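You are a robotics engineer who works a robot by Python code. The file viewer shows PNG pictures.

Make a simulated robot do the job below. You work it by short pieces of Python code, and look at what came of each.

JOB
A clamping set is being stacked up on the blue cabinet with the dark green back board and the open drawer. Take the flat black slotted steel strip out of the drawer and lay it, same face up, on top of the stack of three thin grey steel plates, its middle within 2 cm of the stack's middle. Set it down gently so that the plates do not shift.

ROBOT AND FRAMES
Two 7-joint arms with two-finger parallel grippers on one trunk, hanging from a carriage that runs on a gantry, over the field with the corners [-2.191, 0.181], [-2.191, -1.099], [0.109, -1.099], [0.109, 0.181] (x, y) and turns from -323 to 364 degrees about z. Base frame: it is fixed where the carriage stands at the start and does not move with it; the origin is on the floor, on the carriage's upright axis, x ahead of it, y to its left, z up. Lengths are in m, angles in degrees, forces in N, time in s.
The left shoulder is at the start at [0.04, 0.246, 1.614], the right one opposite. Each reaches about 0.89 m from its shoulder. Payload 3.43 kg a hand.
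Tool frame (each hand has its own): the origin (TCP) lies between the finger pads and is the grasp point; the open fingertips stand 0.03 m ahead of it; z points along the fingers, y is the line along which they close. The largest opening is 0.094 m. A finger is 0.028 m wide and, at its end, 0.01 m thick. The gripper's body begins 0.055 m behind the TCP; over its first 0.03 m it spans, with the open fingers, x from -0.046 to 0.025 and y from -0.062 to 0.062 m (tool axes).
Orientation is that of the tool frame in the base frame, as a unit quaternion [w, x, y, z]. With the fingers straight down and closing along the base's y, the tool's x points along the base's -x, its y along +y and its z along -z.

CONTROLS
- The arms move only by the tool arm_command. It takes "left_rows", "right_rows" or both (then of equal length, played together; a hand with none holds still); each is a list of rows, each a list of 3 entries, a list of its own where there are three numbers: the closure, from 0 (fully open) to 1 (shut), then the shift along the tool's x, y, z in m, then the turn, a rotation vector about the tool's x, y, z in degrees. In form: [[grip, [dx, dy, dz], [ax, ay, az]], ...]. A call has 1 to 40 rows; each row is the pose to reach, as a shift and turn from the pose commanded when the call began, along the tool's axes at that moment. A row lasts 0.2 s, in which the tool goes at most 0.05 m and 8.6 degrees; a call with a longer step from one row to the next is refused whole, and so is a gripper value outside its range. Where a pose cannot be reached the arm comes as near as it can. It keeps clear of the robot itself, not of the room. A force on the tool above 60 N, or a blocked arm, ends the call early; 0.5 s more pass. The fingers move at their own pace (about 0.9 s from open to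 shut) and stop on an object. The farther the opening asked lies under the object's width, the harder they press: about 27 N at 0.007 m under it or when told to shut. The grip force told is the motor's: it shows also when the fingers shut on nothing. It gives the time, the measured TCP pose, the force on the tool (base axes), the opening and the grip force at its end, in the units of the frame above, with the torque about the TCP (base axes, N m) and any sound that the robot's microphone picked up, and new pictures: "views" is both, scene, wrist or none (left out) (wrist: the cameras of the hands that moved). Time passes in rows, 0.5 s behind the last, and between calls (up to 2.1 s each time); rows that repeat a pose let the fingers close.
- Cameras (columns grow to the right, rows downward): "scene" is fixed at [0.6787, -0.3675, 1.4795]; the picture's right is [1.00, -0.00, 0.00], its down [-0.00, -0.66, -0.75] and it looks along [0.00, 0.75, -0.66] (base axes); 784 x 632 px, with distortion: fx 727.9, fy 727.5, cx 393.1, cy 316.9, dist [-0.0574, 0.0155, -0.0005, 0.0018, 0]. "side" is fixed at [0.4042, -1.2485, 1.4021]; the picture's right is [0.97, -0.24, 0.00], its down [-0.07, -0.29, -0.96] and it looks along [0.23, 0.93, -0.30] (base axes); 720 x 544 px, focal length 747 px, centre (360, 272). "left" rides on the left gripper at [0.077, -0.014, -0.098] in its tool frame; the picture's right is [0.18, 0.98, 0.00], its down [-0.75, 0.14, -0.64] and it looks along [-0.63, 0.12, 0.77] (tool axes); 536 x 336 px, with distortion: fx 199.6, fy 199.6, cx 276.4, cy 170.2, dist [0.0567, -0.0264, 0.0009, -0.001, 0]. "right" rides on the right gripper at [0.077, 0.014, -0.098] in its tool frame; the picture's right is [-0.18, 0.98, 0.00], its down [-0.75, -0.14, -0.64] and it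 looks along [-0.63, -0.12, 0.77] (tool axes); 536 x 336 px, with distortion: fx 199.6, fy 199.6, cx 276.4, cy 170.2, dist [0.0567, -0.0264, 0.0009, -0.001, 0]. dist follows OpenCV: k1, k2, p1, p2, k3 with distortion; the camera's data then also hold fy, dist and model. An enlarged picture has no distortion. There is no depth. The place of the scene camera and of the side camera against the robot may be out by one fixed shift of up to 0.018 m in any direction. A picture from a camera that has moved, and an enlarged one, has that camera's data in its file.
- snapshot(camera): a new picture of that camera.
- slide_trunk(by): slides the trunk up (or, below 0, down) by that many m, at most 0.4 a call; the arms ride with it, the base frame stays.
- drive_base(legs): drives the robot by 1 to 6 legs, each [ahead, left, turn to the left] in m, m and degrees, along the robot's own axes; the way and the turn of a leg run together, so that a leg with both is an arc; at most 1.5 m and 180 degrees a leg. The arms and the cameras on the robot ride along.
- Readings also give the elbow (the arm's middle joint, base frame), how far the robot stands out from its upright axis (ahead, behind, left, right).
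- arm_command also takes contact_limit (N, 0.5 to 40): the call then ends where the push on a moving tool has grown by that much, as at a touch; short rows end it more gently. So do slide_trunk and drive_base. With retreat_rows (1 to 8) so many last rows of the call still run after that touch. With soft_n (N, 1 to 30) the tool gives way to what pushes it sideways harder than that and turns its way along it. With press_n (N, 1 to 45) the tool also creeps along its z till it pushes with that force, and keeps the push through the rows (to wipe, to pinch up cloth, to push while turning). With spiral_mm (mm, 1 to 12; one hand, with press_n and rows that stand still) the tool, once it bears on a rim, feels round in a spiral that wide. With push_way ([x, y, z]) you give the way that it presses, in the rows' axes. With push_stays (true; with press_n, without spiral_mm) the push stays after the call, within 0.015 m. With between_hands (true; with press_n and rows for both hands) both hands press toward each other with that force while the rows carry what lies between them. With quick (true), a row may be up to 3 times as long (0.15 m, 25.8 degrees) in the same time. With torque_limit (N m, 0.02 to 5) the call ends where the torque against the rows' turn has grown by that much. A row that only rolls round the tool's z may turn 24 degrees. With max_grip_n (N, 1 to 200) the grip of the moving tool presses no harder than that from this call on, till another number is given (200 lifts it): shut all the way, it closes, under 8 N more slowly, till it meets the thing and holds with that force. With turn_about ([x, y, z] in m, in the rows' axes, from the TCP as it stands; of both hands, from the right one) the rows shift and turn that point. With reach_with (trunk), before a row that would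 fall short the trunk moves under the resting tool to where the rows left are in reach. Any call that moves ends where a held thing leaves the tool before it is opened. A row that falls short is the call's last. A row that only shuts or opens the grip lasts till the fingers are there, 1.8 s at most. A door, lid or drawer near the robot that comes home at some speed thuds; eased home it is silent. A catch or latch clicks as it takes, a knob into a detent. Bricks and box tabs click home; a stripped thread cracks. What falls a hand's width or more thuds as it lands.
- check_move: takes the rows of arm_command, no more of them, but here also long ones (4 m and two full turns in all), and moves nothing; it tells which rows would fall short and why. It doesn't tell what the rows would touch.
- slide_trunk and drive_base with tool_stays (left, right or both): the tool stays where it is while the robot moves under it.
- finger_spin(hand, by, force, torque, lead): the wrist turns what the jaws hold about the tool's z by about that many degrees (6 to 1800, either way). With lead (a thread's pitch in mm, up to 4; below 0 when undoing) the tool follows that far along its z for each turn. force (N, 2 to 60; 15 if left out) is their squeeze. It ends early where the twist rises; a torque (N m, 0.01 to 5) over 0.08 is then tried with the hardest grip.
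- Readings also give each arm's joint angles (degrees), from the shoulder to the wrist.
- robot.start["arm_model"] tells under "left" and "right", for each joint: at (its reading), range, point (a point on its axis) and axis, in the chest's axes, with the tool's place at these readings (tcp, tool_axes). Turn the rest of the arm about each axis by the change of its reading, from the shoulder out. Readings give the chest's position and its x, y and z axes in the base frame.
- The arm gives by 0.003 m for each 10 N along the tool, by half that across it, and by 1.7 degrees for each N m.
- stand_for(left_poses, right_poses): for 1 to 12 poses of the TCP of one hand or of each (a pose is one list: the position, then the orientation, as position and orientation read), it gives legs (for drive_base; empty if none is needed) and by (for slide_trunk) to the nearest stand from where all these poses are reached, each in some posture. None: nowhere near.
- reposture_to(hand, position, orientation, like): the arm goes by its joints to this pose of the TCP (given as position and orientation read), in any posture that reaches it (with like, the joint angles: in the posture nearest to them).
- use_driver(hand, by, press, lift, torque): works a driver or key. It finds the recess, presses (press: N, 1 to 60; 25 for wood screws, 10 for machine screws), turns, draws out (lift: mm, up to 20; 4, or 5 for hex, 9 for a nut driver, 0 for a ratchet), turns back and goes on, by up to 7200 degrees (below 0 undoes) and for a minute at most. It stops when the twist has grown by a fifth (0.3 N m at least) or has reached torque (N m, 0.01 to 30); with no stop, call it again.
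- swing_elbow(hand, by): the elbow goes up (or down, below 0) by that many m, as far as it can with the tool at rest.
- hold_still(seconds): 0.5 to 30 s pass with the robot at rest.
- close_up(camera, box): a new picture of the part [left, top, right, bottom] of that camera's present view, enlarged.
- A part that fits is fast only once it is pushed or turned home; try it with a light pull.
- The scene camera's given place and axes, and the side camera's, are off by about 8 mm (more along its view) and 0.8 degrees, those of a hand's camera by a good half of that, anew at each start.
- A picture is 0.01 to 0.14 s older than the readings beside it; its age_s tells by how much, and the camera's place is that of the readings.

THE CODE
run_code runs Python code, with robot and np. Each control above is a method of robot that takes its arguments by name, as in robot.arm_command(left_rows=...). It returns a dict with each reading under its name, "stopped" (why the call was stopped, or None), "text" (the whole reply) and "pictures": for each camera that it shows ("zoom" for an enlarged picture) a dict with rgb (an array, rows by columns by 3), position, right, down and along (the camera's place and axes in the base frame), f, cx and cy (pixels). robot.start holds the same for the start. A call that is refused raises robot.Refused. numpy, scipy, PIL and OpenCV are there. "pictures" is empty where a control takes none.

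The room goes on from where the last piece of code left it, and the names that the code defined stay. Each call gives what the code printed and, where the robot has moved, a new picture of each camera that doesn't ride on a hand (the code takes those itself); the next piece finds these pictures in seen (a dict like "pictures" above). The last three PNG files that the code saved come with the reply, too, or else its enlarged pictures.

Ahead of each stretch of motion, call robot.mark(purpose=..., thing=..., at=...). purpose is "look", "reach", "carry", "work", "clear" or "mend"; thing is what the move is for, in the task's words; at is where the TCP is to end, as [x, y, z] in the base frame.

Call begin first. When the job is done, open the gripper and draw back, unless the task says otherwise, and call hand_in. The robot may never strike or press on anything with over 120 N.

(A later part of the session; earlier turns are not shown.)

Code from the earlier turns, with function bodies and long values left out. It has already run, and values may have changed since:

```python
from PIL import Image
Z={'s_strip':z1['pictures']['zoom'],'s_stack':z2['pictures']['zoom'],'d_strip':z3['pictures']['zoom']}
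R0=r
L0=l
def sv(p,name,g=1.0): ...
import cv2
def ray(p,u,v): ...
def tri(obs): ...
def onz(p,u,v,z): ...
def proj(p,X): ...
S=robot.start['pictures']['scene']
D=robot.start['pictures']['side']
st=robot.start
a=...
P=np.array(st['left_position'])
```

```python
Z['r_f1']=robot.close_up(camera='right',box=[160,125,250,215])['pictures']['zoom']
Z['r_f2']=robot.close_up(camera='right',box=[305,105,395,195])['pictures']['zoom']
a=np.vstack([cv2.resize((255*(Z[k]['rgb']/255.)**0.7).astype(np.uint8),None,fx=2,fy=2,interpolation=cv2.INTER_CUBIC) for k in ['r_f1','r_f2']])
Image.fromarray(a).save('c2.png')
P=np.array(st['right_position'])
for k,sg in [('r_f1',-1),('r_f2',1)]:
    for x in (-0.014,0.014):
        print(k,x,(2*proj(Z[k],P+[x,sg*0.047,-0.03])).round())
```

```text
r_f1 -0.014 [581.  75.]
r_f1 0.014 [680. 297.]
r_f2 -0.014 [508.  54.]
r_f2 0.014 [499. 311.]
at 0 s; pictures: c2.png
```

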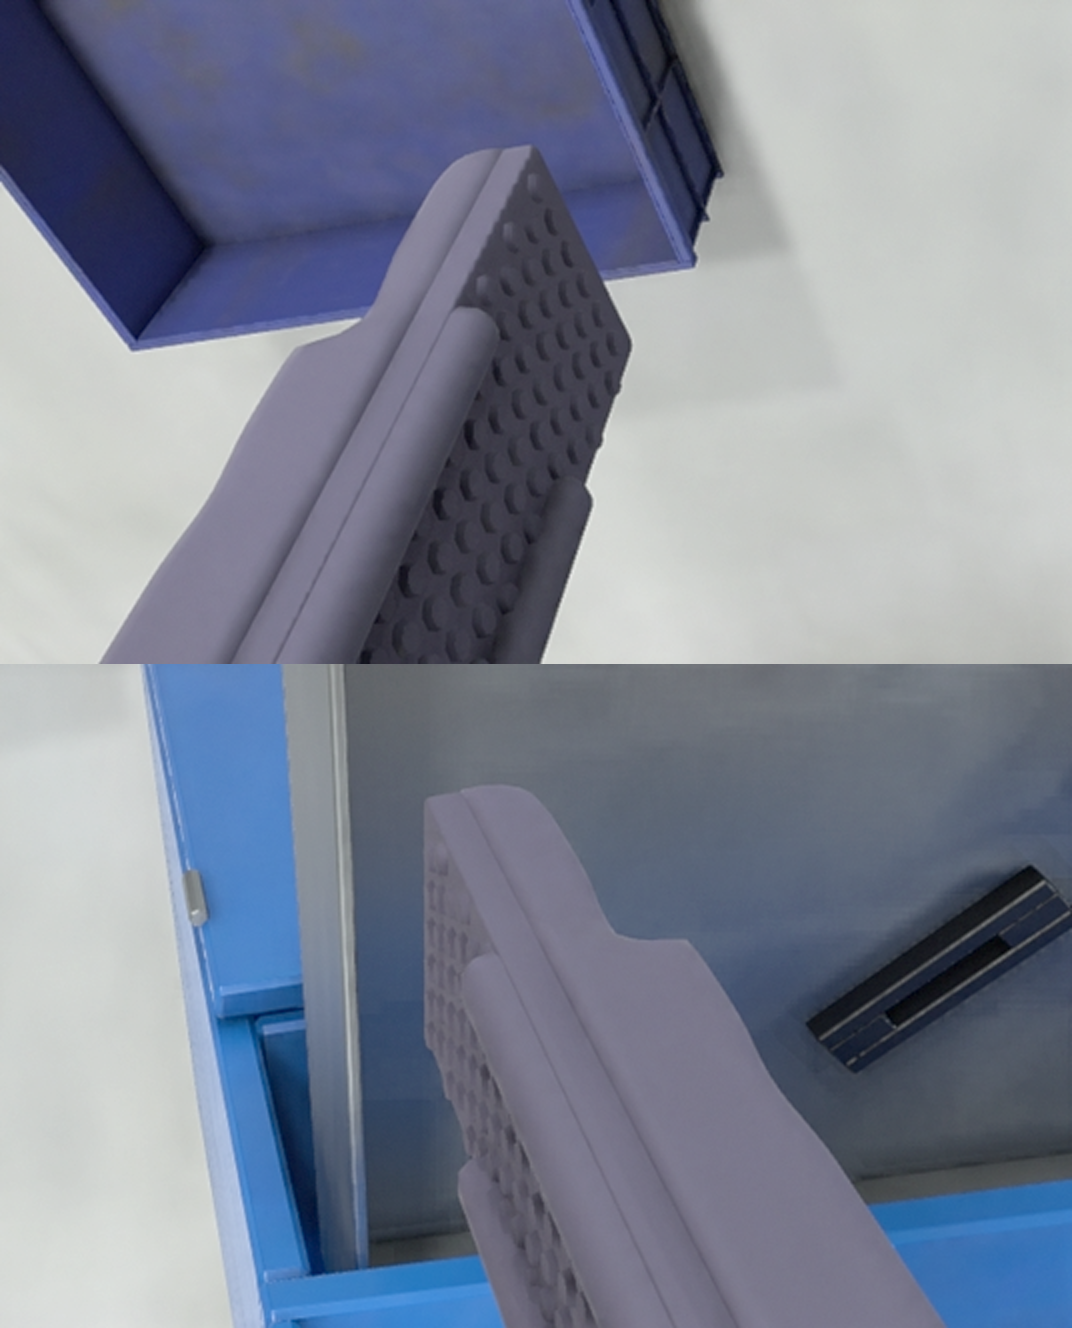

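```python
from scipy.spatial.transform import Rotation as Rot
from scipy.optimize import least_squares
def qR(q): return Rot.from_quat([q[1],q[2],q[3],q[0]]).as_matrix()
Z['s_full']=S;Z['d_full']=D;Z['l_full']=L0;Z['r_full']=R0
TP={h:(np.array(st[n+'_position']),qR(st[n+'_orientation'])) for h,n in [('l','left'),('r','right')]}
# view -> (camera id, tool pose or None)
VP={k:(k[0],TP.get(k[0])) for k in Z}
obs=[]  # (name, view, u, v, sigma px)
def add(n,view,u,v,s=2.0): obs.append((n,view,u,v,s))
names=['b1','b2','b3','b4','f1','f2','f3','f4']
for n,a,b,c,e in zip(names,[(147,159),(310,157),(466,158),(622,158),(117,409),(287,406),(461,409),(647,409)],
    [(116,187),(258,175),(396,165),(524,155),(147,304),(291,290),(440,279),(592,267)],
    [(824,204),(768,337),(717,451),(676,550),(541,138),(503,275),(466,399),(435,516)],
    [(986,704),(902,849),(827,973),(768,1081),(658,765),(603,897),(549,1017),(503,1125)]):
    add(n,'s_box',*a);add(n,'d_box',*b);add(n,'l_box',c[0]/2,c[1]/2,1.2);add(n,'r_box',e[0]/2,(e[1]-664)/2,1.2)
for n,a,b in [('fl',(210,123),(168,165)),('fr',(478,119),(360,150)),('nr',(598,457),(480,258)),('nl',(309,461),(279,275)),('nlb',(277,568),(275,394)),('nrb',(559,563),(476,376)),('c',(397,283),(320,210))]:
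    add(n,'s_stack',*a);add(n,'d_stack',*b)
add('A','s_strip',218,271);add('A','d_strip',207,243);add('A','r_strip',328,123);add('A','l_strip',286,111,3)
add('B','s_strip',307,211);add('B','d_strip',260,214);add('B','r_strip',353,152);add('B','l_strip',304,144,3)
add('Ab','s_strip',217,309);add('Ab','d_strip',207,279);add('Ab','r_strip',316,111);add('Ab','l_strip',279,94)
add('C','d_strip',502,286,3);add('C','r_strip',183,268);add('C','l_strip',161,218)
add('D','r_strip',158,244);add('D','l_strip',141,191)
add('Db','r_strip',145,231);add('Db','l_strip',132,180)
add('cab1','s_cab',361,275,3);add('cab1','d_cab',335,153,3)
add('cab2','s_cab',352,336,3);add('cab2','d_cab',334,196,3)
add('cab0','s_cab',368,213,4);add('cab0','d_cab',335,118,4)
# fingertip anchors: (view,u,v,hand,sx,sy,outer,sigma)
anch=[('s_lhand',630,416,'l',-1,1,0,4),('s_lhand',477,590,'l',1,-1,1,5),('s_lhand',583,590,'l',-1,-1,1,5),
('s_rhand',252,336,'r',1,1,0,5),('s_rhand',340,336,'r',-1,1,0,5),('s_rhand',149,598,'r',1,-1,1,6),('s_rhand',247,598,'r',-1,-1,1,6),
('d_hand',360,508,'r',1,-1,1,2.5),('d_hand',423,505,'r',-1,-1,1,2.5),('d_hand',348,455,'r',1,1,0,3),
('l_f1',619/2,125/2,'l',1,-1,0,3),('l_f1',629/2,400/2,'l',-1,-1,0,4),('l_f2',495/2,135/2,'l',1,1,0,3),('l_f2',384/2,366/2,'l',-1,1,0,3),
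('r_f1',534/2,143/2,'r',1,-1,0,3),('r_f1',633/2,346/2,'r',-1,-1,0,3),('r_f2',424/2,135/2,'r',1,1,0,3),('r_f2',425/2,381/2,'r',-1,1,0,4)]
ci={'s':0,'d':1,'l':2,'r':3}
def corr(view,x):
    p=dict(Z[view]);c,tp=VP[view];v=x[6*ci[c]:6*ci[c]+6]
    dt,dr=v[:3],v[3:]
    if tp is not None: dt=tp[1]@dt;dr=tp[1]@dr
    else: dt=dt+x[24:27]
    Rm=Rot.from_rotvec(dr).as_matrix()
    p['position']=np.array(p['position'])+dt
    for k in ('right','down','along'): p[k]=Rm@np.array(p[k])
    return p
def solve(extra=None):
    pn=sorted({o[0] for o in obs})
    X0=[tri([(Z[v],u,w) for n2,v,u,w,s in obs if n2==n])[0] for n in pn]
    x0=np.concatenate([np.zeros(30),np.ravel(X0)])
    def res(x):
        cams={v:corr(v,x) for v in {o[1] for o in obs}|{a[0] for a in anch}}
        X=dict(zip(pn,x[30:].reshape(-1,3)));r=[]
        for n,v,u,w,s in obs: r+=list((proj(cams[v],X[n])-[u,w])/s)
        for v,u,w,h,sx,sy,o,s in anch:
            P,Rm=TP[h];q=P+Rm@np.array([sx*(0.014+x[27]),sy*(0.047+x[28]+0.008*o),0.03+x[29]])
            r+=list((proj(cams[v],q)-[u,w])/s)
        for c in range(4):
            r+=list(x[6*c:6*c+3]/(0.006 if c<2 else 0.003));r+=list(x[6*c+3:6*c+6]/np.radians(0.55 if c<2 else 0.33))
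        r+=list(x[24:27]/0.009);r+=list(x[27:30]/0.0008)
        for a,b in [('fl','fr'),('fl','nl'),('fl','nr'),('A','B'),('A','C'),('A','D'),('Ab','Db')]+[('b1',n) for n in names[1:]]:
            r.append((X[a][2]-X[b][2])/0.0005)
        for a,b in [('A','Ab'),('D','Db'),('nl','nlb'),('nr','nrb')]: r+=list((X[a]-X[b])[:2]/0.0005)
        if extra: r+=extra(X)
        return np.array(r)
    sol=least_squares(res,x0,x_scale=0.005,loss='soft_l1')
    return sol,dict(zip(pn,sol.x[30:].reshape(-1,3))),res
sol,X,res=solve()
np.set_printoptions(precision=4,suppress=True)
print(sol.cost,len(sol.fun));
for c in range(4): print(sol.x[6*c:6*c+3],np.degrees(sol.x[6*c+3:6*c+6]))
print(sol.x[24:30])
cov=np.linalg.inv(sol.jac.T@sol.jac);sd=np.sqrt(np.diag(cov))[30:].reshape(-1,3)
for (n,v),e in zip(X.items(),sd): print(n,v,e)
print(np.round(sol.fun[2*len(obs):2*len(obs)+2*len(anch)],1))
```

```text
27.295244625205072 230
[ 0.0006  0.0023 -0.0013] [-0.352   0.4516 -0.3619]
[-0.0004 -0.0016 -0.0015] [ 0.145  -0.0657  0.0719]
[-0.0067 -0.0008  0.0035] [-0.1743 -0.2018 -0.2011]
[ 0.0075  0.008  -0.0014] [ 0.1184 -0.0259 -0.0303]
[ 0.0004  0.0014 -0.0084  0.0001  0.0007 -0.0001]
A [0.7384 0.3483 0.6794] [0.0019 0.002  0.0027]
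Ab [0.7383 0.3483 0.6663] [0.0019 0.002  0.0028]
B [0.7599 0.3662 0.6795] [0.002  0.0022 0.0027]
C [0.8233 0.2913 0.6794] [0.0023 0.0021 0.0027]
D [0.8057 0.275  0.6793] [0.0026 0.002  0.0028]
Db [0.8058 0.2746 0.6662] [0.0026 0.002  0.0028]
b1 [0.5445 0.5521 0.6855] [0.0018 0.0028 0.0028]
b2 [0.5996 0.5519 0.6854] [0.0018 0.0029 0.0029]
b3 [0.6531 0.5499 0.6855] [0.0019 0.0029 0.0029]
b4 [0.7053 0.5495 0.6855] [0.002  0.0029 0.0029]
c [0.936  0.172  0.8505] [0.0024 0.0024 0.0026]
cab0 [0.7802 0.0271 0.8371] [0.0019 0.0023 0.0032]
cab1 [0.7798 0.0239 0.8224] [0.0018 0.0019 0.0028]
cab2 [0.7798 0.0236 0.8028] [0.0018 0.0019 0.0028]
f1 [0.5441 0.432  0.6854] [0.0016 0.0023 0.0028]
f2 [0.5972 0.4319 0.6856] [0.0017 0.0023 0.0028]
f3 [0.6521 0.4298 0.6855] [0.0018 0.0023 0.0028]
f4 [0.71   0.4292 0.6854] [0.0019 0.0024 0.0028]
fl [0.9112 0.2114 0.8503] [0.0022 0.0024 0.0025]
fr [0.9607 0.2116 0.8502] [0.0025 0.0025 0.0026]
nl [0.9114 0.1322 0.8504] [0.0023 0.0021 0.0025]
nlb [0.9114 0.1322 0.821 ] [0.0023 0.0021 0.0026]
nr [0.961  0.1324 0.8503] [0.0026 0.0022 0.0025]
nrb [0.9611 0.1324 0.8209] [0.0026 0.0022 0.0027]
[ 0.2 -0.1  0.2 -0.1 -0.2 -0.3  0.5  0.4 -0.3  0.2  0.1 -0.1 -0.1 -0.3
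  0.3  0.4 -0.7  0.   0.5 -0.3  0.3 -0.  -0.1  0.4 -0.2 -0.5 -0.3  0.1
 -0.2  0.   0.   0.6  0.2 -0.2  0.1 -1. ]
at 0 s; pictures: none, as the robot has not moved
```

```python
xs=sol.x.copy()
C={k:corr(k,xs) for k in Z}
def totool(h,P): return TP[h][1].T@(np.array(P)-TP[h][0])
def t2(h,ob):
    P,e=tri([(C[v],u,w) for v,u,w in ob]);return totool(h,P).round(4),e
print('rail near +X bottom',t2('r',[('s_rhand',203,374),('d_hand',432,324)]))
print('rail near +X top',t2('r',[('s_rhand',186,321),('d_hand',431,284)]))
print('darkbox near bottom +X',t2('r',[('s_rhand',310,272),('d_hand',471,297)]))
print('darkbox near top +X',t2('r',[('s_rhand',290,140),('d_hand',470,224)]))
print('carrier',t2('r',[('s_rhand',160,450),('d_hand',419,356)]))
def ony(p,u,v,y):
    o,d=ray(p,u,v);return o+d*(y-o[1])/d[1]
for n,u,v,dy in [('grey top +X',430,214,-0.045),('cam low',183,228,0.002),('cam out',148,195,0.002),('flange',441,160,0),('wrist',455,20,0),('cable',432,70,-0.04)]:
    print(n,totool('r',ony(C['d_hand'],u,v,TP['r'][0][1]+dy)).round(4))
print('cab edge',onz(C['s_strip'],433,0,0.817),onz(C['s_strip'],511,635,0.817),onz(C['s_cab'],296,0,0.817),onz(C['l_strip'],0,260,0.803),onz(C['l_strip'],450,330,0.803))
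for n,a,b in [('drawer near',(190,535),(226,376)),('drawer far',(263,198),(209,278)),('crate nl',(541,277),(393,257)),('crate nr',(748,274),(495,250)),('crate fl',(501,131),(355,222))]:
    print(n,tri([(C['s_full'],*a),(C['d_full'],*b)]))
print('column',tri([(C['s_full'],108,0),(C['d_full'],133,0)]),onz(C['s_full'],195,488,0),ony(C['s_full'],108,0,0.655),ony(C['s_full'],200,0,0.655))
def Rtool(yaw,tilt):
    y,t=np.radians([yaw,tilt]);h=np.array([np.cos(y),np.sin(y),0]);zz=np.sin(t)*h+[0,0,-np.cos(t)];yy=np.array([-np.sin(y),np.cos(y),0])
    return np.column_stack([np.cross(yy,zz),yy,zz])
def Rq(Rm):
    q=Rot.from_matrix(Rm).as_quat();return [float(q[3]),float(q[0]),float(q[1]),float(q[2])]
Pg=np.array([0.768,0.336,0.70]);Pp=np.array([0.915,0.18,0.885])
o=robot.stand_for(left_poses=[list(Pg)+Rq(Rtool(-48.6,42)),list(Pp)+Rq(Rtool(-20,42))]);print(o)
```

```text
rail near +X bottom (array([-0.024 , -0.0461, -0.055 ]), [0.0001, 0.0001])
rail near +X top (array([-0.0246, -0.0447, -0.0736]), [0.0003, 0.0003])
darkbox near bottom +X (array([-0.0451, -0.0146, -0.0609]), [0.0002, 0.0002])
darkbox near top +X (array([-0.0462, -0.0008, -0.0949]), [0.0017, 0.0017])
carrier (array([-0.0156, -0.063 , -0.0442]), [0.0006, 0.0006])
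grey top +X [-0.0255 -0.045  -0.1066]
cam low [ 0.0866  0.002  -0.0967]
cam out [ 0.1013  0.002  -0.1128]
flange [-0.0352 -0.     -0.1249]
wrist [-0.0448 -0.     -0.1905]
cable [-0.0299 -0.04   -0.1719]
cab edge [0.7748 0.2966 0.817 ] [0.7751 0.1378 0.817 ] [0.775  0.0848 0.817 ] [0.7763 0.2293 0.803 ] [0.7776 0.4455 0.803 ]
drawer near (array([0.4633, 0.0461, 0.799 ]), [0.0028, 0.0028])
drawer far (array([0.4602, 0.7021, 0.7901]), [0.001, 0.001])
crate nl (array([0.8543, 0.2973, 0.9349]), [0.0006, 0.0006])
crate nr (array([1.0996, 0.2973, 0.9358]), [0.001, 0.001])
crate fl (array([0.8519, 0.6601, 0.9325]), [0.0004, 0.0004])
column (array([0.4261, 0.0975, 1.3892]), [0.1047, 0.1047]) [0.1993 0.6599 0.    ] [0.2967 0.655  1.1423] [0.4232 0.655  1.1389]
{'stopped': None, 'text': 'legs: [[0.1092, 0.0, 0.0], [0.0, 0.0, -30.0]]\nby: -0.5', 'legs': [[0.1092, 0.0, 0.0], [0.0, 0.0, -30.0]], 'by': -0.5, 'pictures': {}}
at 0 s; pictures: scene, side
```

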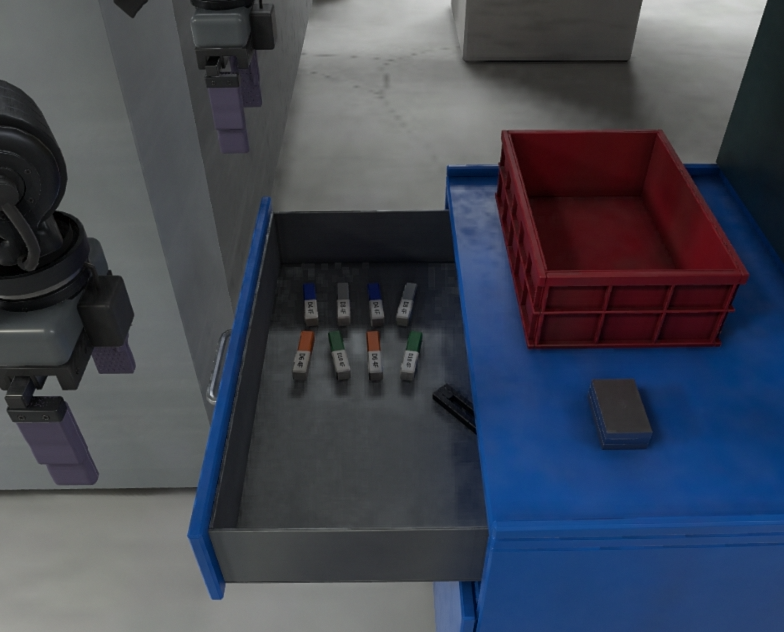

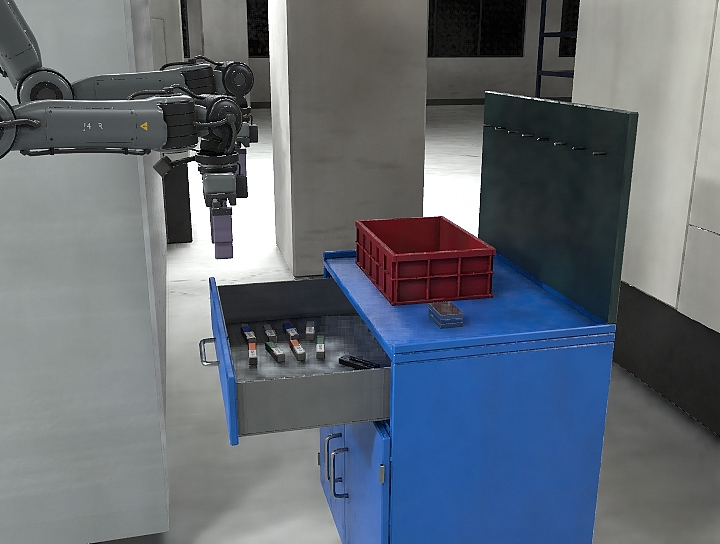

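```python
AM=st['arm_model']
def fk(h,q):
    m=AM[h];Rm=np.eye(3);t=np.zeros(3);pts=[]
    for i in range(7):
        p=np.array(m['point'][i]);a=np.array(m['axis'][i]);a=a/np.linalg.norm(a)
        pts.append(Rm@p+t)
        Ri=Rot.from_rotvec(a*np.radians(q[i]-m['at'][i])).as_matrix()
        t=Rm@(p-Ri@p)+t;Rm=Rm@Ri
    return Rm@np.array(m['tcp'])+t,Rm@np.array(m['tool_axes']).T,np.array(pts)
def ik(h,P,Rt,base,q0,w=0.0002):
    bx,by,bh,bz=base;Rb=Rot.from_euler('z',bh,degrees=True).as_matrix();tb=np.array([bx,by,bz])
    Pl=Rb.T@(P-tb);Rl=Rb.T@Rt;lo,hi=np.array(AM[h]['range']).T
    def f(q):
        p,r,_=fk(h,q);return np.concatenate([(p-Pl)*10,Rot.from_matrix(Rl.T@r).as_rotvec()*2,(q-q0)*w])
    s=least_squares(f,np.clip(q0,lo+.1,hi-.1),bounds=(lo,hi));p,r,pts=fk(h,s.x)
    return s.x,np.linalg.norm(p-Pl),pts@Rb.T+tb
def boxpts(x0,x1,y0,y1,z0,z1,n=9):
    g=np.array(np.meshgrid(np.linspace(x0,x1,n),np.linspace(y0,y1,n),np.linspace(z0,z1,n))).reshape(3,-1).T;return g
def cyl(r,z0,z1):
    return np.array([[r*np.cos(a),r*np.sin(a),z] for a in np.linspace(0,6.283,36) for z in np.linspace(z0,z1,8)])
def handpts(w):
    return {'fing':np.vstack([boxpts(-.014,.014,s*w/2,s*(w/2+.01),0,.03) for s in(1,-1)]+[boxpts(-.016,.016,s*w/2,s*(w/2+.016),-.065,0) for s in(1,-1)]),
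     'body':boxpts(-.025,.025,-.047,.047,-.107,-.055),'dark':boxpts(-.046,-.025,-.017,.017,-.1,-.06),
     'flange':cyl(.036,-.135,-.107),'wrist':cyl(.05,-.24,-.15),'cam':boxpts(.072,.103,-.032,.004,-.128,-.096)}
def dbox(Pn,lo,hi):
    d=np.maximum(np.array(lo)-Pn,Pn-np.array(hi));out=np.linalg.norm(np.maximum(d,0),axis=1)+np.minimum(d.max(1),0);return out.min()
OB={'top':([0.775,0.02,0.80],[1.25,0.73,0.821]),'cases':([0.53,0.385,0.66],[0.73,0.6,0.686]),'front':([0.455,0.03,0.64],[0.485,0.72,0.80]),'crate':([0.85,0.295,0.82],[1.105,0.665,0.937])}
def clear(P,Rt,w,obst=None):
    out={}
    for o,(lo,hi) in OB.items():
        if obst and o not in obst: continue
        b=min((dbox(v@Rt.T+P,lo,hi),k) for k,v in handpts(w).items());out[o]=(round(float(b[0]),3),b[1])
    return out
Sc=np.mean([X[k] for k in 'ABCD'],0);hd=(X['C']+X['D']-X['A']-X['B'])/2;yaw=np.degrees(np.arctan2(hd[1],hd[0]));print(Sc,yaw,np.linalg.norm(hd))
def grasp(Sc,yaw,tilt,s,floor,gap=0.002):
    Rt=Rtool(yaw,tilt);h=np.array([np.cos(np.radians(yaw)),np.sin(np.radians(yaw)),0])
    corner=np.array([Sc[0],Sc[1],floor+gap])-s*h
    return corner-Rt@np.array([0.014,0,0.03]),Rt
for tilt in (35,40,43,46):
    for s in (0,0.008,0.015):
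        P,Rt=grasp(Sc,yaw,tilt,s,0.666);print(tilt,s,P,clear(P,Rt,0.055,['top','cases']))
q0=np.array(st['left_joint angles'])
Pg,Rg=grasp(Sc,yaw,43,0.01,0.666)
for base in [(0.1,0.05,-30,1.27),(0.1,0.1,-30,1.27),(0.1,0.1,-30,1.22),(0.1,0.12,-38,1.27),(0.1,0.12,-38,1.3)]:
    print(base)
    for n,P,Rt in [('g',Pg,Rg),('p',np.array([0.916,0.179,0.885]),Rtool(-20,43))]:
        q,e,pts=ik('left',P,Rt,base,q0);print(' ',n,q.round(),round(e,4),'elbow',pts[3],'j5',pts[4])
```

```text
[0.7818 0.3202 0.6794] -48.531556611016555 0.09881212002246735
35 0 [0.778  0.3245 0.7006] {'top': (-0.005, 'dark'), 'cases': (0.034, 'cam')}
35 0.008 [0.7727 0.3305 0.7006] {'top': (-0.003, 'body'), 'cases': (0.034, 'cam')}
35 0.015 [0.7681 0.3357 0.7006] {'top': (-0.001, 'body'), 'cases': (0.034, 'cam')}
40 0 [0.7762 0.3266 0.7   ] {'top': (0.002, 'dark'), 'cases': (0.021, 'cam')}
40 0.008 [0.7709 0.3326 0.7   ] {'top': (0.003, 'body'), 'cases': (0.021, 'cam')}
40 0.015 [0.7662 0.3378 0.7   ] {'top': (0.007, 'body'), 'cases': (0.021, 'cam')}
43 0 [0.7751 0.3278 0.6995] {'top': (0.005, 'body'), 'cases': (0.013, 'cam')}
43 0.008 [0.7698 0.3338 0.6995] {'top': (0.008, 'body'), 'cases': (0.013, 'cam')}
43 0.015 [0.7651 0.3391 0.6995] {'top': (0.012, 'body'), 'cases': (0.013, 'cam')}
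46 0 [0.774  0.3291 0.6989] {'top': (0.01, 'body'), 'cases': (0.006, 'cam')}
46 0.008 [0.7687 0.3351 0.6989] {'top': (0.014, 'body'), 'cases': (0.006, 'cam')}
46 0.015 [0.764  0.3403 0.6989] {'top': (0.018, 'body'), 'cases': (0.006, 'cam')}
(0.1, 0.05, -30, 1.27)
  g [ 15.  19.  68.  46. -62. -48. -33.] 0.0 elbow [0.4055 0.3179 0.9728] j5 [0.6119 0.4653 0.8435]
  p [ 29.   3.  40.  76. -12. -62. -20.] 0.0 elbow [0.4372 0.1834 0.9872] j5 [0.7181 0.2253 1.0063]
(0.1, 0.1, -30, 1.27)
  g [ 13.  14.  62.  54. -60. -46. -27.] 0.0 elbow [0.389  0.3412 0.9598] j5 [0.6146 0.4706 0.8439]
  p [ 29.   2.  32.  75.  -7. -60. -17.] 0.0 elbow [0.4341 0.2262 0.9869] j5 [0.718  0.2294 1.0079]
(0.1, 0.1, -30, 1.22)
  g [ 12.  14.  59.  64. -69. -48. -12.] 0.0 elbow [0.3819 0.3461 0.9077] j5 [0.6222 0.482  0.8382]
  p [ 31.   2.  32.  80.  -4. -68. -19.] 0.0 elbow [0.441  0.2173 0.9436] j5 [0.7201 0.2247 0.9993]
(0.1, 0.12, -38, 1.27)
  g [  5.  15.  64.  60. -63. -39. -18.] 0.0 elbow [0.3855 0.3565 0.9526] j5 [0.6213 0.4793 0.8505]
  p [ 25.   3.  40.  81.  -8. -63. -17.] 0.0 elbow [0.4357 0.2195 0.9741] j5 [0.7186 0.2289 1.005 ]
(0.1, 0.12, -38, 1.3)
  g [  6.  16.  64.  52. -59. -37. -25.] 0.0 elbow [0.3949 0.3569 0.9858] j5 [0.6189 0.4744 0.8551]
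  p [ 24.   4.  40.  77.  -9. -58. -16.] 0.0 elbow [0.4332 0.2273 1.0011] j5 [0.7177 0.2321 1.0106]
at 0 s; pictures: none, as the robot has not moved
```

```python
Pg,Rg=grasp(Sc,yaw,45,0.014,0.666)
hv=np.array([np.cos(np.radians(yaw)),np.sin(np.radians(yaw)),0])
Ppre=Pg-0.095*hv+[0,0,0.10]
print(Pg,Ppre)
for t in np.linspace(0,1,6): print(round(t,1),clear(Ppre+(Pg-Ppre)*t,Rg,0.055,['top','cases']))
for dz in (0.02,0.05,0.1): print(dz,clear(Ppre+[0,0,dz],Rg,0.055,['top','crate']))
base=(0.095,0.1,-32,1.6136)
q,e,pts=ik('left',TP['l'][0],TP['l'][1],base,q0);print(q.round(),e,pts[3])
q,e,pts=ik('left',Ppre+[0,0,0.33],Rg,base,q);print(q.round(),e,pts[3],pts[4])
print('column',onz(C['d_full'],168,532,0),onz(C['d_full'],90,543,0))
robot.mark(purpose='reach',thing='flat black slotted steel strip',at=[float(v) for v in Pg])
o=robot.drive_base(legs=[[0.065,0.124,-32]],tool_stays='left');print(o['text'])
```

```text
[0.7651 0.3392 0.6991] [0.7022 0.4103 0.7991]
0.0 {'top': (0.027, 'fing'), 'cases': (0.082, 'fing')}
0.2 {'top': (0.022, 'fing'), 'cases': (0.063, 'fing')}
0.4 {'top': (0.023, 'fing'), 'cases': (0.049, 'fing')}
0.6 {'top': (0.015, 'body'), 'cases': (0.044, 'fing')}
0.8 {'top': (0.015, 'body'), 'cases': (0.028, 'cam')}
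1.0 {'top': (0.015, 'body'), 'cases': (0.008, 'cam')}
0.02 {'top': (0.024, 'fing'), 'crate': (0.1, 'fing')}
0.05 {'top': (0.029, 'fing'), 'crate': (0.099, 'fing')}
0.1 {'top': (0.06, 'fing'), 'crate': (0.099, 'fing')}
[ -18.  -10.   36.  121.   16. -101.  -22.] 5.394296825118445e-06 [0.1686 0.2973 1.2859]
[  42.    0.  108.   88.  -14. -100. -106.] 7.183057574162281e-06 [0.4634 0.1964 1.3571] [0.5743 0.4435 1.2691]
column [0.2952 0.7337 0.    ] [0.0746 0.7341 0.    ]
t: 1.4
left_position: [0.5229, 0.3474, 1.1333]
left_orientation: [0.0, 0.002, 1.0, 0.0]
left_contact_force: [0.7, -0.2, -0.2]
left_ft_torque: [-0.02, -0.01, -0.02]
left_width: 0.0939
left_grip_force: 0.1
left_joint angles: [12.6, 4.3, 11.9, 86.9, 8.9, -100.1, -17.8]
left_elbow: [0.1688, 0.2811, 1.2917]
right_position: [0.4691, -0.0363, 1.0898]
right_orientation: [0.0, 0.032, 0.999, 0.001]
right_contact_force: [-0.6, -1.1, 0.1]
right_ft_torque: [-0.04, 0.01, 0.0]
right_width: 0.0942
right_grip_force: 0.0
right_joint angles: [13.2, -6.9, -26.7, 77.8, -2.8, -92.7, 30.3]
right_elbow: [0.1387, -0.1873, 1.2946]
trunk travel left (down, up): [-0.767, 0.014]
robot x, y, heading: [0.0114, 0.0147, -3.7]
stands out: [0.542, 0.094, 0.43, 0.31]
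chest position: [0.0074, 0.0147, 1.6135]
chest axes: [[0.9979, -0.0646, 0.0001], [0.0646, 0.9979, 0.0], [-0.0001, 0.0, 1.0]]
cut short: leg 1
at 1 s; pictures: scene, side
```

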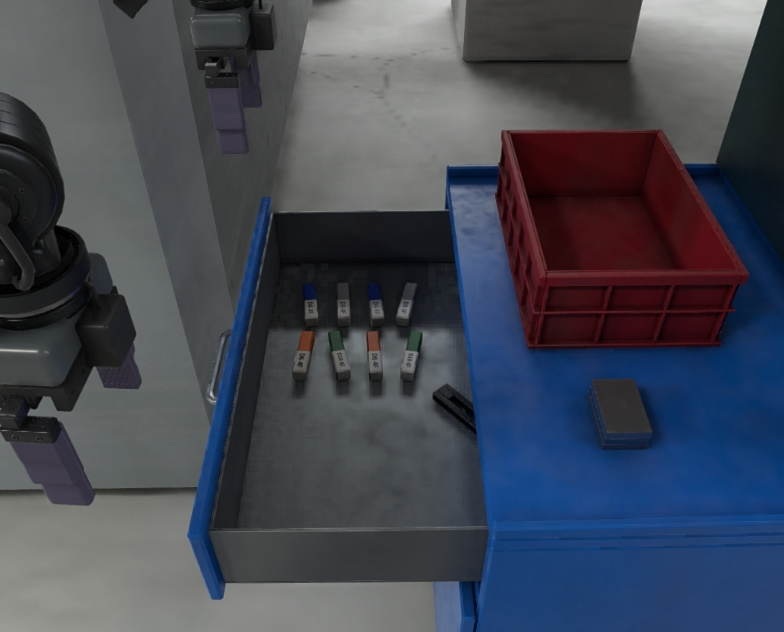

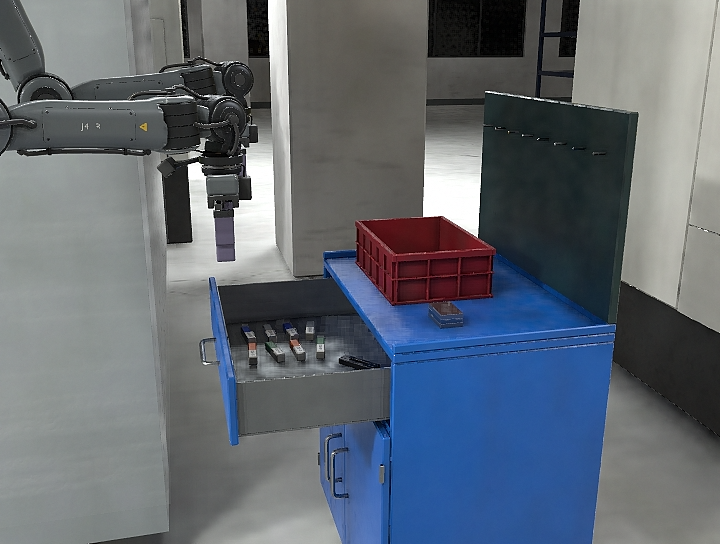

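```python
print({k:v for k,v in o.items() if k not in('pictures','text')})
last=o
def pose(o,h='left'): return np.array(o[h+'_position'],float),qR(o[h+'_orientation'])
def row(P0,R0_,P,Rt,g):
    return [float(g),[float(v) for v in R0_.T@(P-P0)],[float(v) for v in np.degrees(Rot.from_matrix(R0_.T@Rt).as_rotvec())]]
P0,Rm0=pose(last)
for dP in ([-0.05,0,0],[-0.1,0.03,0],[-0.2,0.08,0],[0,0,-0.1]):
    c=robot.check_move(left_rows=[row(P0,Rm0,P0+dP,Rm0,0)]);print(dP,c['text'])
```

```text
{'stopped': None, 't': 1.4, 'left_position': [0.5229, 0.3474, 1.1333], 'left_orientation': [0.0, 0.002, 1.0, 0.0], 'left_contact_force': [0.7, -0.2, -0.2], 'left_ft_torque': [-0.02, -0.01, -0.02], 'left_width': 0.0939, 'left_grip_force': 0.1, 'left_joint angles': [12.6, 4.3, 11.9, 86.9, 8.9, -100.1, -17.8], 'left_elbow': [0.1688, 0.2811, 1.2917], 'right_position': [0.4691, -0.0363, 1.0898], 'right_orientation': [0.0, 0.032, 0.999, 0.001], 'right_contact_force': [-0.6, -1.1, 0.1], 'right_ft_torque': [-0.04, 0.01, 0.0], 'right_width': 0.0942, 'right_grip_force': 0.0, 'right_joint angles': [13.2, -6.9, -26.7, 77.8, -2.8, -92.7, 30.3], 'right_elbow': [0.1387, -0.1873, 1.2946], 'trunk travel left (down, up)': [-0.767, 0.014], 'robot x, y, heading': [0.0114, 0.0147, -3.7], 'stands out': [0.542, 0.094, 0.43, 0.31], 'chest position': [0.0074, 0.0147, 1.6135], 'chest axes': [[0.9979, -0.0646, 0.0001], [0.0646, 0.9979, 0.0], [-0.0001, 0.0, 1.0]], 'cut short': 'leg 1'}
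[-0.05, 0, 0] every row is in reach
[-0.1, 0.03, 0] every row is in reach
[-0.2, 0.08, 0] every row is in reach
[0, 0, -0.1] every row is in reach
at 1 s; pictures: scene, side
```

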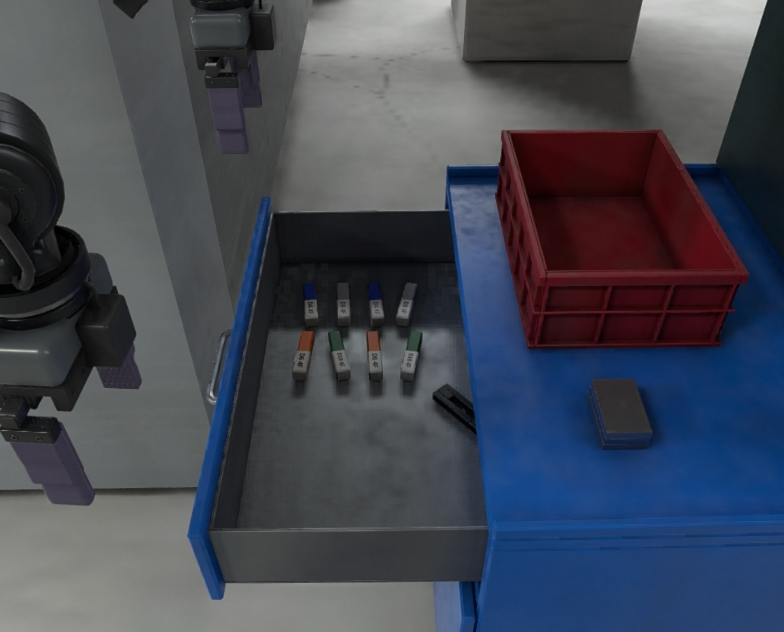

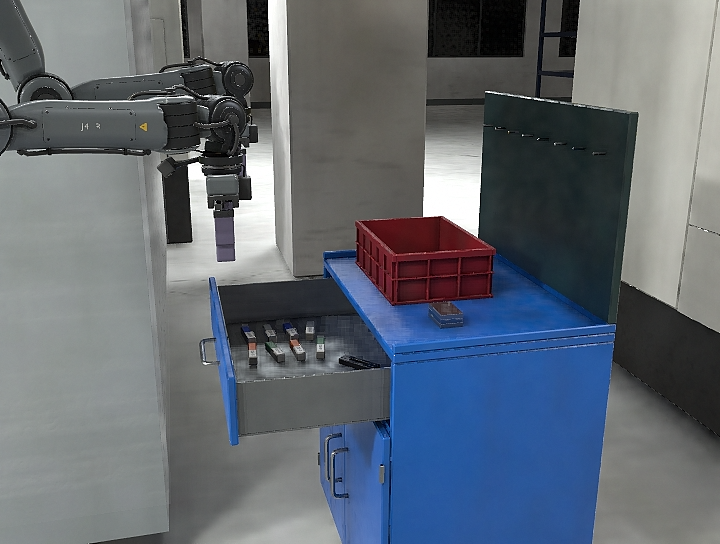

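```python
def pathpts(wps,n=6):
    out=[]
    for (Pa,Ra),(Pb,Rb) in zip(wps[:-1],wps[1:]):
        rv=Rot.from_matrix(Ra.T@Rb).as_rotvec()
        for t in np.linspace(0,1,n+1)[1:]: out.append((Pa+(Pb-Pa)*t,Ra@Rot.from_rotvec(rv*t).as_matrix()))
    return out
cur=last['robot x, y, heading'];qn=np.array(last['left_joint angles'])
def Rz(a): return Rot.from_euler('z',a,degrees=True).as_matrix()
Pplace=np.array([0.912,0.181,0.883]);Rplace=Rtool(-20,45)
for base in [(0.095,0.12,-32,1.29),(0.095,0.172,-35,1.29),(0.095,0.172,-35,1.32),(0.05,0.172,-35,1.27),(0.02,0.172,-35,1.25)]:
    dz=1.6135-base[3]
    def tonow(P,Rt):
        M=Rz(cur[2]-base[2]);return M@(P-[base[0],base[1],base[3]])+[cur[0],cur[1],1.6135],M@Rt
    M=Rz(base[2]-cur[2]);Ps=M@(P0-[cur[0],cur[1],1.6135])+[base[0],base[1],base[3]];Rs=M@Rm0
    wps=[(Ps,Rs),(Ppre,Rg),(Pg,Rg),(Ppre,Rg),(Ppre+[0.02,-0.03,0.11],Rg),(Pplace+[0,0,0.03],Rplace),(Pplace,Rplace)]
    q=qn;print(base)
    for i,(P,Rt) in enumerate(pathpts(wps)):
        q,e,pts=ik('left',P,Rt,base,q,w=0.001)
        if i%6==5: print('  ',i//6,q.round(),round(e,4),pts[3].round(2),pts[4].round(2))
    rows=[row(P0,Rm0,*tonow(P,Rt),0.4) for P,Rt in wps[1:]]
    print('  ',robot.check_move(left_rows=rows)['text'])
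```

```text
(0.095, 0.12, -32, 1.29)
   0 [ 44.  -1. 111.  88. -26. -98. -97.] 0.0 [0.46 0.21 1.04] [0.57 0.45 0.93]
   1 [ 36.   1. 101.  61. -19. -74. -96.] 0.0 [0.44 0.23 1.01] [0.61 0.4  0.85]
   2 [ 44.  -2. 111.  88. -25. -98. -98.] 0.0 [0.46 0.2  1.04] [0.57 0.45 0.93]
   3 [  50.   -7.  101.  103.  -23. -108.  -90.] 0.0 [0.47 0.16 1.07] [0.59 0.42 1.03]
   4 [ 39. -10.  49.  77.  15. -58. -55.] 0.0 [0.43 0.15 1.04] [0.71 0.19 1.05]
   5 [ 39. -10.  52.  73.  12. -54. -55.] 0.0 [0.43 0.16 1.04] [0.71 0.2  1.02]
   every row is in reach
(0.095, 0.172, -35, 1.29)
   0 [ 46.  -6. 114.  93. -27. -97. -96.] 0.0 [0.46 0.21 1.04] [0.56 0.45 0.93]
   1 [ 37.  -4. 102.  66. -20. -72. -94.] 0.0 [0.44 0.24 1.01] [0.61 0.4  0.85]
   2 [ 46.  -6. 114.  94. -26. -97. -97.] 0.0 [0.46 0.21 1.04] [0.56 0.45 0.93]
   3 [  51.  -12.  103.  108.  -24. -106.  -88.] 0.0 [0.46 0.17 1.07] [0.59 0.42 1.03]
   4 [ 38. -11.  46.  77.  19. -56. -53.] 0.0 [0.43 0.19 1.04] [0.71 0.2  1.05]
   5 [ 38. -11.  49.  73.  15. -52. -52.] 0.0 [0.43 0.19 1.04] [0.71 0.2  1.02]
   every row is in reach
(0.095, 0.172, -35, 1.32)
   0 [ 43.  -4. 117.  87. -36. -93. -90.] 0.0001 [0.45 0.23 1.06] [0.56 0.46 0.93]
   1 [ 33.  -0. 101.  57. -24. -66. -90.] 0.0 [0.43 0.27 1.03] [0.61 0.41 0.86]
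   2 [ 43.  -4. 116.  87. -34. -93. -92.] 0.0 [0.45 0.23 1.06] [0.56 0.46 0.93]
   3 [  52.  -10.  109.  104.  -33. -103.  -85.] 0.0 [0.47 0.18 1.1 ] [0.58 0.43 1.03]
   4 [ 39. -12.  51.  73.  16. -51. -54.] 0.0 [0.43 0.18 1.07] [0.71 0.2  1.06]
   5 [ 39. -11.  54.  69.  12. -47. -53.] 0.0 [0.43 0.19 1.07] [0.71 0.2  1.03]
   every row is in reach
(0.05, 0.172, -35, 1.27)
   0 [ 45.  -3. 106.  89. -26. -95. -90.] 0.0 [0.42 0.22 1.02] [0.56 0.46 0.93]
   1 [ 37.   1.  96.  60. -18. -70. -89.] 0.0 [0.41 0.26 1.  ] [0.61 0.41 0.85]
   2 [ 45.  -4. 106.  89. -24. -95. -91.] 0.0 [0.42 0.22 1.02] [0.56 0.45 0.93]
   3 [  50.   -8.   95.  102.  -22. -104.  -82.] 0.0 [0.43 0.19 1.05] [0.58 0.43 1.02]
   4 [ 43.  -4.  44.  67.  17. -55. -48.] 0.0001 [0.43 0.21 1.04] [0.71 0.2  1.05]
   5 [ 43.  -4.  46.  63.  14. -51. -47.] 0.0 [0.43 0.21 1.04] [0.71 0.21 1.02]
   every row is in reach
(0.02, 0.172, -35, 1.25)
   0 [ 44.  -2. 101.  86. -24. -95. -87.] 0.0 [0.4  0.23 1.  ] [0.56 0.46 0.93]
   1 [ 38.   4.  91.  57. -16. -69. -87.] 0.0 [0.39 0.28 0.98] [0.61 0.41 0.85]
   2 [ 44.  -2. 101.  87. -22. -95. -88.] 0.0 [0.4  0.23 1.  ] [0.56 0.46 0.93]
   3 [  49.   -5.   89.   98.  -20. -104.  -79.] 0.0 [0.41 0.2  1.03] [0.58 0.43 1.02]
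   4 [ 48.   1.  42.  59.  17. -54. -45.] 0.0001 [0.43 0.22 1.04] [0.71 0.21 1.05]
   5 [ 47.   1.  44.  55.  14. -50. -45.] 0.0 [0.43 0.22 1.04] [0.71 0.21 1.02]
   every row is in reach
at 1 s; pictures: scene, side
```

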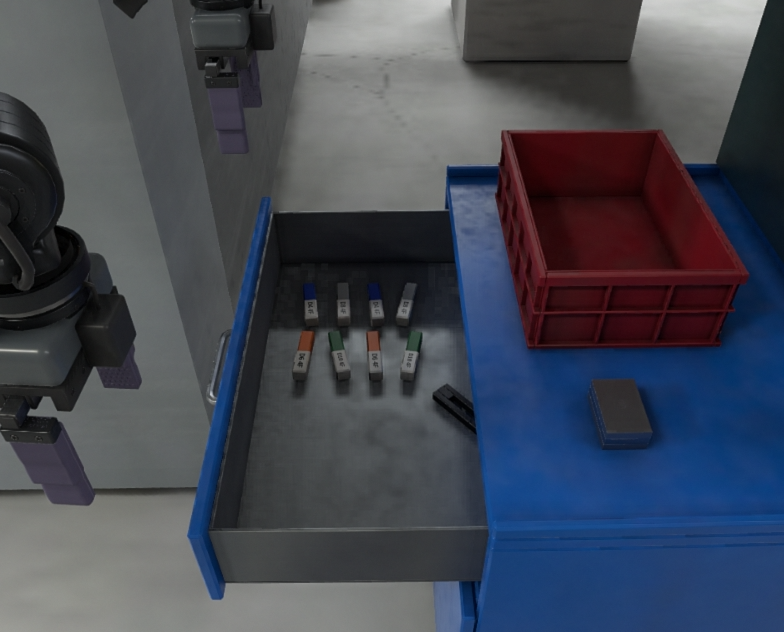

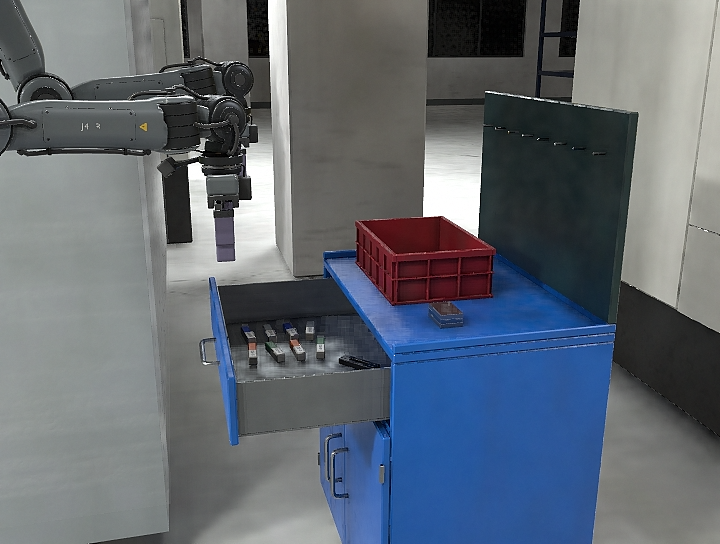

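```python
robot.mark(purpose='reach',thing='flat black slotted steel strip',at=[float(v) for v in Pg])
last=robot.drive_base(legs=[[0.012,0.155,-29.3]]);print(last['text'])
```

```text
t: 3.4
left_position: [0.6802, 0.1943, 1.1329]
left_orientation: [0.001, 0.254, 0.967, 0.0]
left_contact_force: [0.4, 0.3, -0.3]
left_ft_torque: [0.0, 0.03, -0.01]
left_width: 0.0939
left_grip_force: 0.1
left_joint angles: [12.6, 4.3, 11.9, 86.8, 8.9, -100.1, -17.8]
left_elbow: [0.3396, 0.3101, 1.2917]
right_position: [0.4431, -0.1147, 1.0894]
right_orientation: [0.001, 0.284, 0.959, 0.001]
right_contact_force: [0.5, 0.0, 0.5]
right_ft_torque: [-0.03, 0.03, -0.03]
right_width: 0.0942
right_grip_force: 0.1
right_joint angles: [13.2, -6.9, -26.7, 77.8, -2.8, -92.7, 30.3]
right_elbow: [0.0835, -0.0843, 1.2939]
trunk travel left (down, up): [-0.766, 0.015]
robot x, y, heading: [0.0659, 0.1539, -33.1]
stands out: [0.542, 0.094, 0.431, 0.31]
chest position: [0.0672, 0.1544, 1.6141]
chest axes: [[0.8387, -0.5447, 0.0], [0.5447, 0.8387, 0.0], [0.0, 0.0, 1.0]]
at 3 s; pictures: scene, side
```

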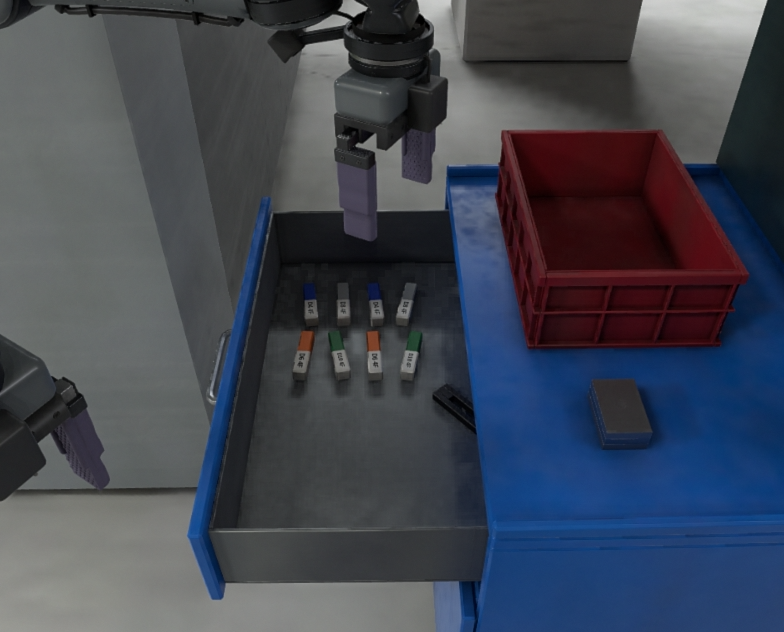

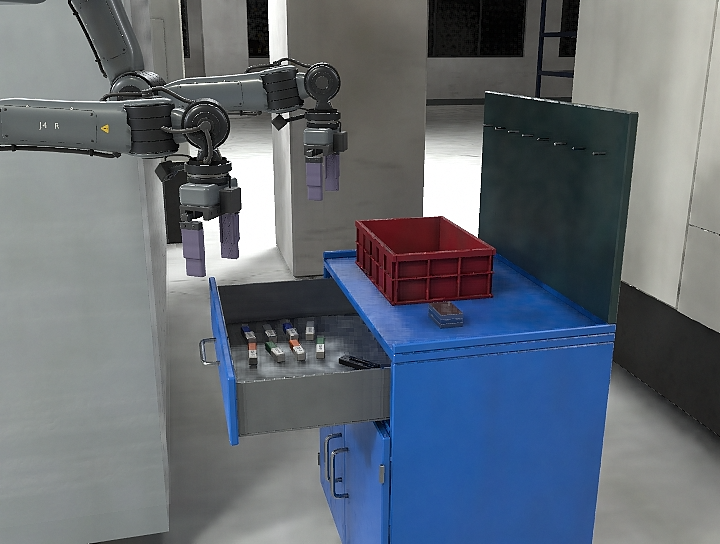

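```python
def zoom(name,cam,P,half,o=None):
    o=o or last
    full=robot.snapshot(camera=cam)['pictures'][cam]
    c={'scene':'s','side':'d','left':'l','right':'r'}[cam]
    tp=pose(o,cam) if cam in('left','right') else None
    Z['tmp']=full;VP['tmp']=(c,tp);u,v=proj(corr('tmp',xs),P)
    H,W=full['rgb'].shape[:2];hh=half*H/W
    u=np.clip(u,half,W-half);v=np.clip(v,hh,H-hh)
    Z[name]=robot.close_up(camera=cam,box=[int(u-half),int(v-hh),int(u+half),int(v+hh)])['pictures']['zoom'];VP[name]=(c,tp)
    Z[name+'_full']=full;VP[name+'_full']=(c,tp)
    return Z[name]
P1,R1=pose(last);TP['l1']=(P1,R1)
zoom('s1_hand','scene',P1+[0,0,-0.01],75);zoom('d1_hand','side',P1+[0,0,-0.01],60);zoom('l1_strip','left',Sc,45)
def mkrows(o,wps,step=0.04,ang=7.0,h='left',ease=True):
    """wps: list of (P,R,grip); evenly spaced rows through them"""
    Pa,Ra=pose(o,h);P0_,R0_=Pa.copy(),Ra.copy();rows=[];ga=wps[0][3] if len(wps[0])>3 else wps[0][2]
    for w in wps:
        Pb,Rb,gb=w[:3];rv=Rot.from_matrix(Ra.T@Rb).as_rotvec()
        n=int(max(1,np.ceil(np.linalg.norm(Pb-Pa)/step),np.ceil(np.degrees(np.linalg.norm(rv))/ang)))
        for t in np.linspace(0,1,n+1)[1:]:
            rows.append(row(P0_,R0_,Pa+(Pb-Pa)*t,Ra@Rot.from_rotvec(rv*t).as_matrix(),ga+(gb-ga)*t))
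        Pa,Ra,ga=Pb,Rb,gb
    return rows
DZ=0.335;G=0.41
rows=mkrows(last,[(Ppre+[0,0,DZ],Rg,G,0.0)],step=0.03,ang=5.5)
c=robot.check_move(left_rows=rows);print(len(rows),c['text'])
if 'every row' in c['text']:
    robot.mark(purpose='reach',thing='flat black slotted steel strip',at=[float(v) for v in Pg])
    last=robot.arm_command(left_rows=rows);print(last['text'])
sv(Z['s1_hand'],'c0.png',0.7);sv(Z['d1_hand'],'c1.png',0.8);sv(Z['l1_strip'],'c2.png',0.6)
```

```text
9 every row is in reach
t: 6.4
left_position: [0.7031, 0.4101, 1.1355]
left_orientation: [0.349, 0.383, 0.84, -0.159]
left_contact_force: [-1.3, 0.6, -0.3]
left_ft_torque: [0.0, 0.0, 0.01]
left_width: 0.0551
left_grip_force: 0.0
left_joint angles: [45.3, 2.0, 116.2, 82.2, -64.4, -97.7, -62.5]
left_elbow: [0.4515, 0.2497, 1.3678]
right_position: [0.4431, -0.1146, 1.0894]
right_orientation: [0.001, 0.284, 0.959, 0.001]
right_contact_force: [0.1, 0.1, 0.1]
right_ft_torque: [0.0, -0.03, 0.03]
right_width: 0.0942
right_grip_force: 0.1
right_joint angles: [13.2, -6.9, -26.7, 77.9, -2.8, -92.7, 30.3]
right_elbow: [0.0835, -0.0843, 1.2939]
left joints allow a turn about the tool's z of: [120.0, -350.0]
trunk travel left (down, up): [-0.766, 0.015]
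robot x, y, heading: [0.0661, 0.1541, -33.1]
stands out: [0.516, 0.094, 0.658, 0.31]
chest position: [0.0674, 0.1547, 1.6139]
chest axes: [[0.8384, -0.5451, -0.0001], [0.5451, 0.8384, 0.0001], [0.0, -0.0001, 1.0]]
at 6 s; pictures: scene, side, c0.png, c1.png, c2.png
```

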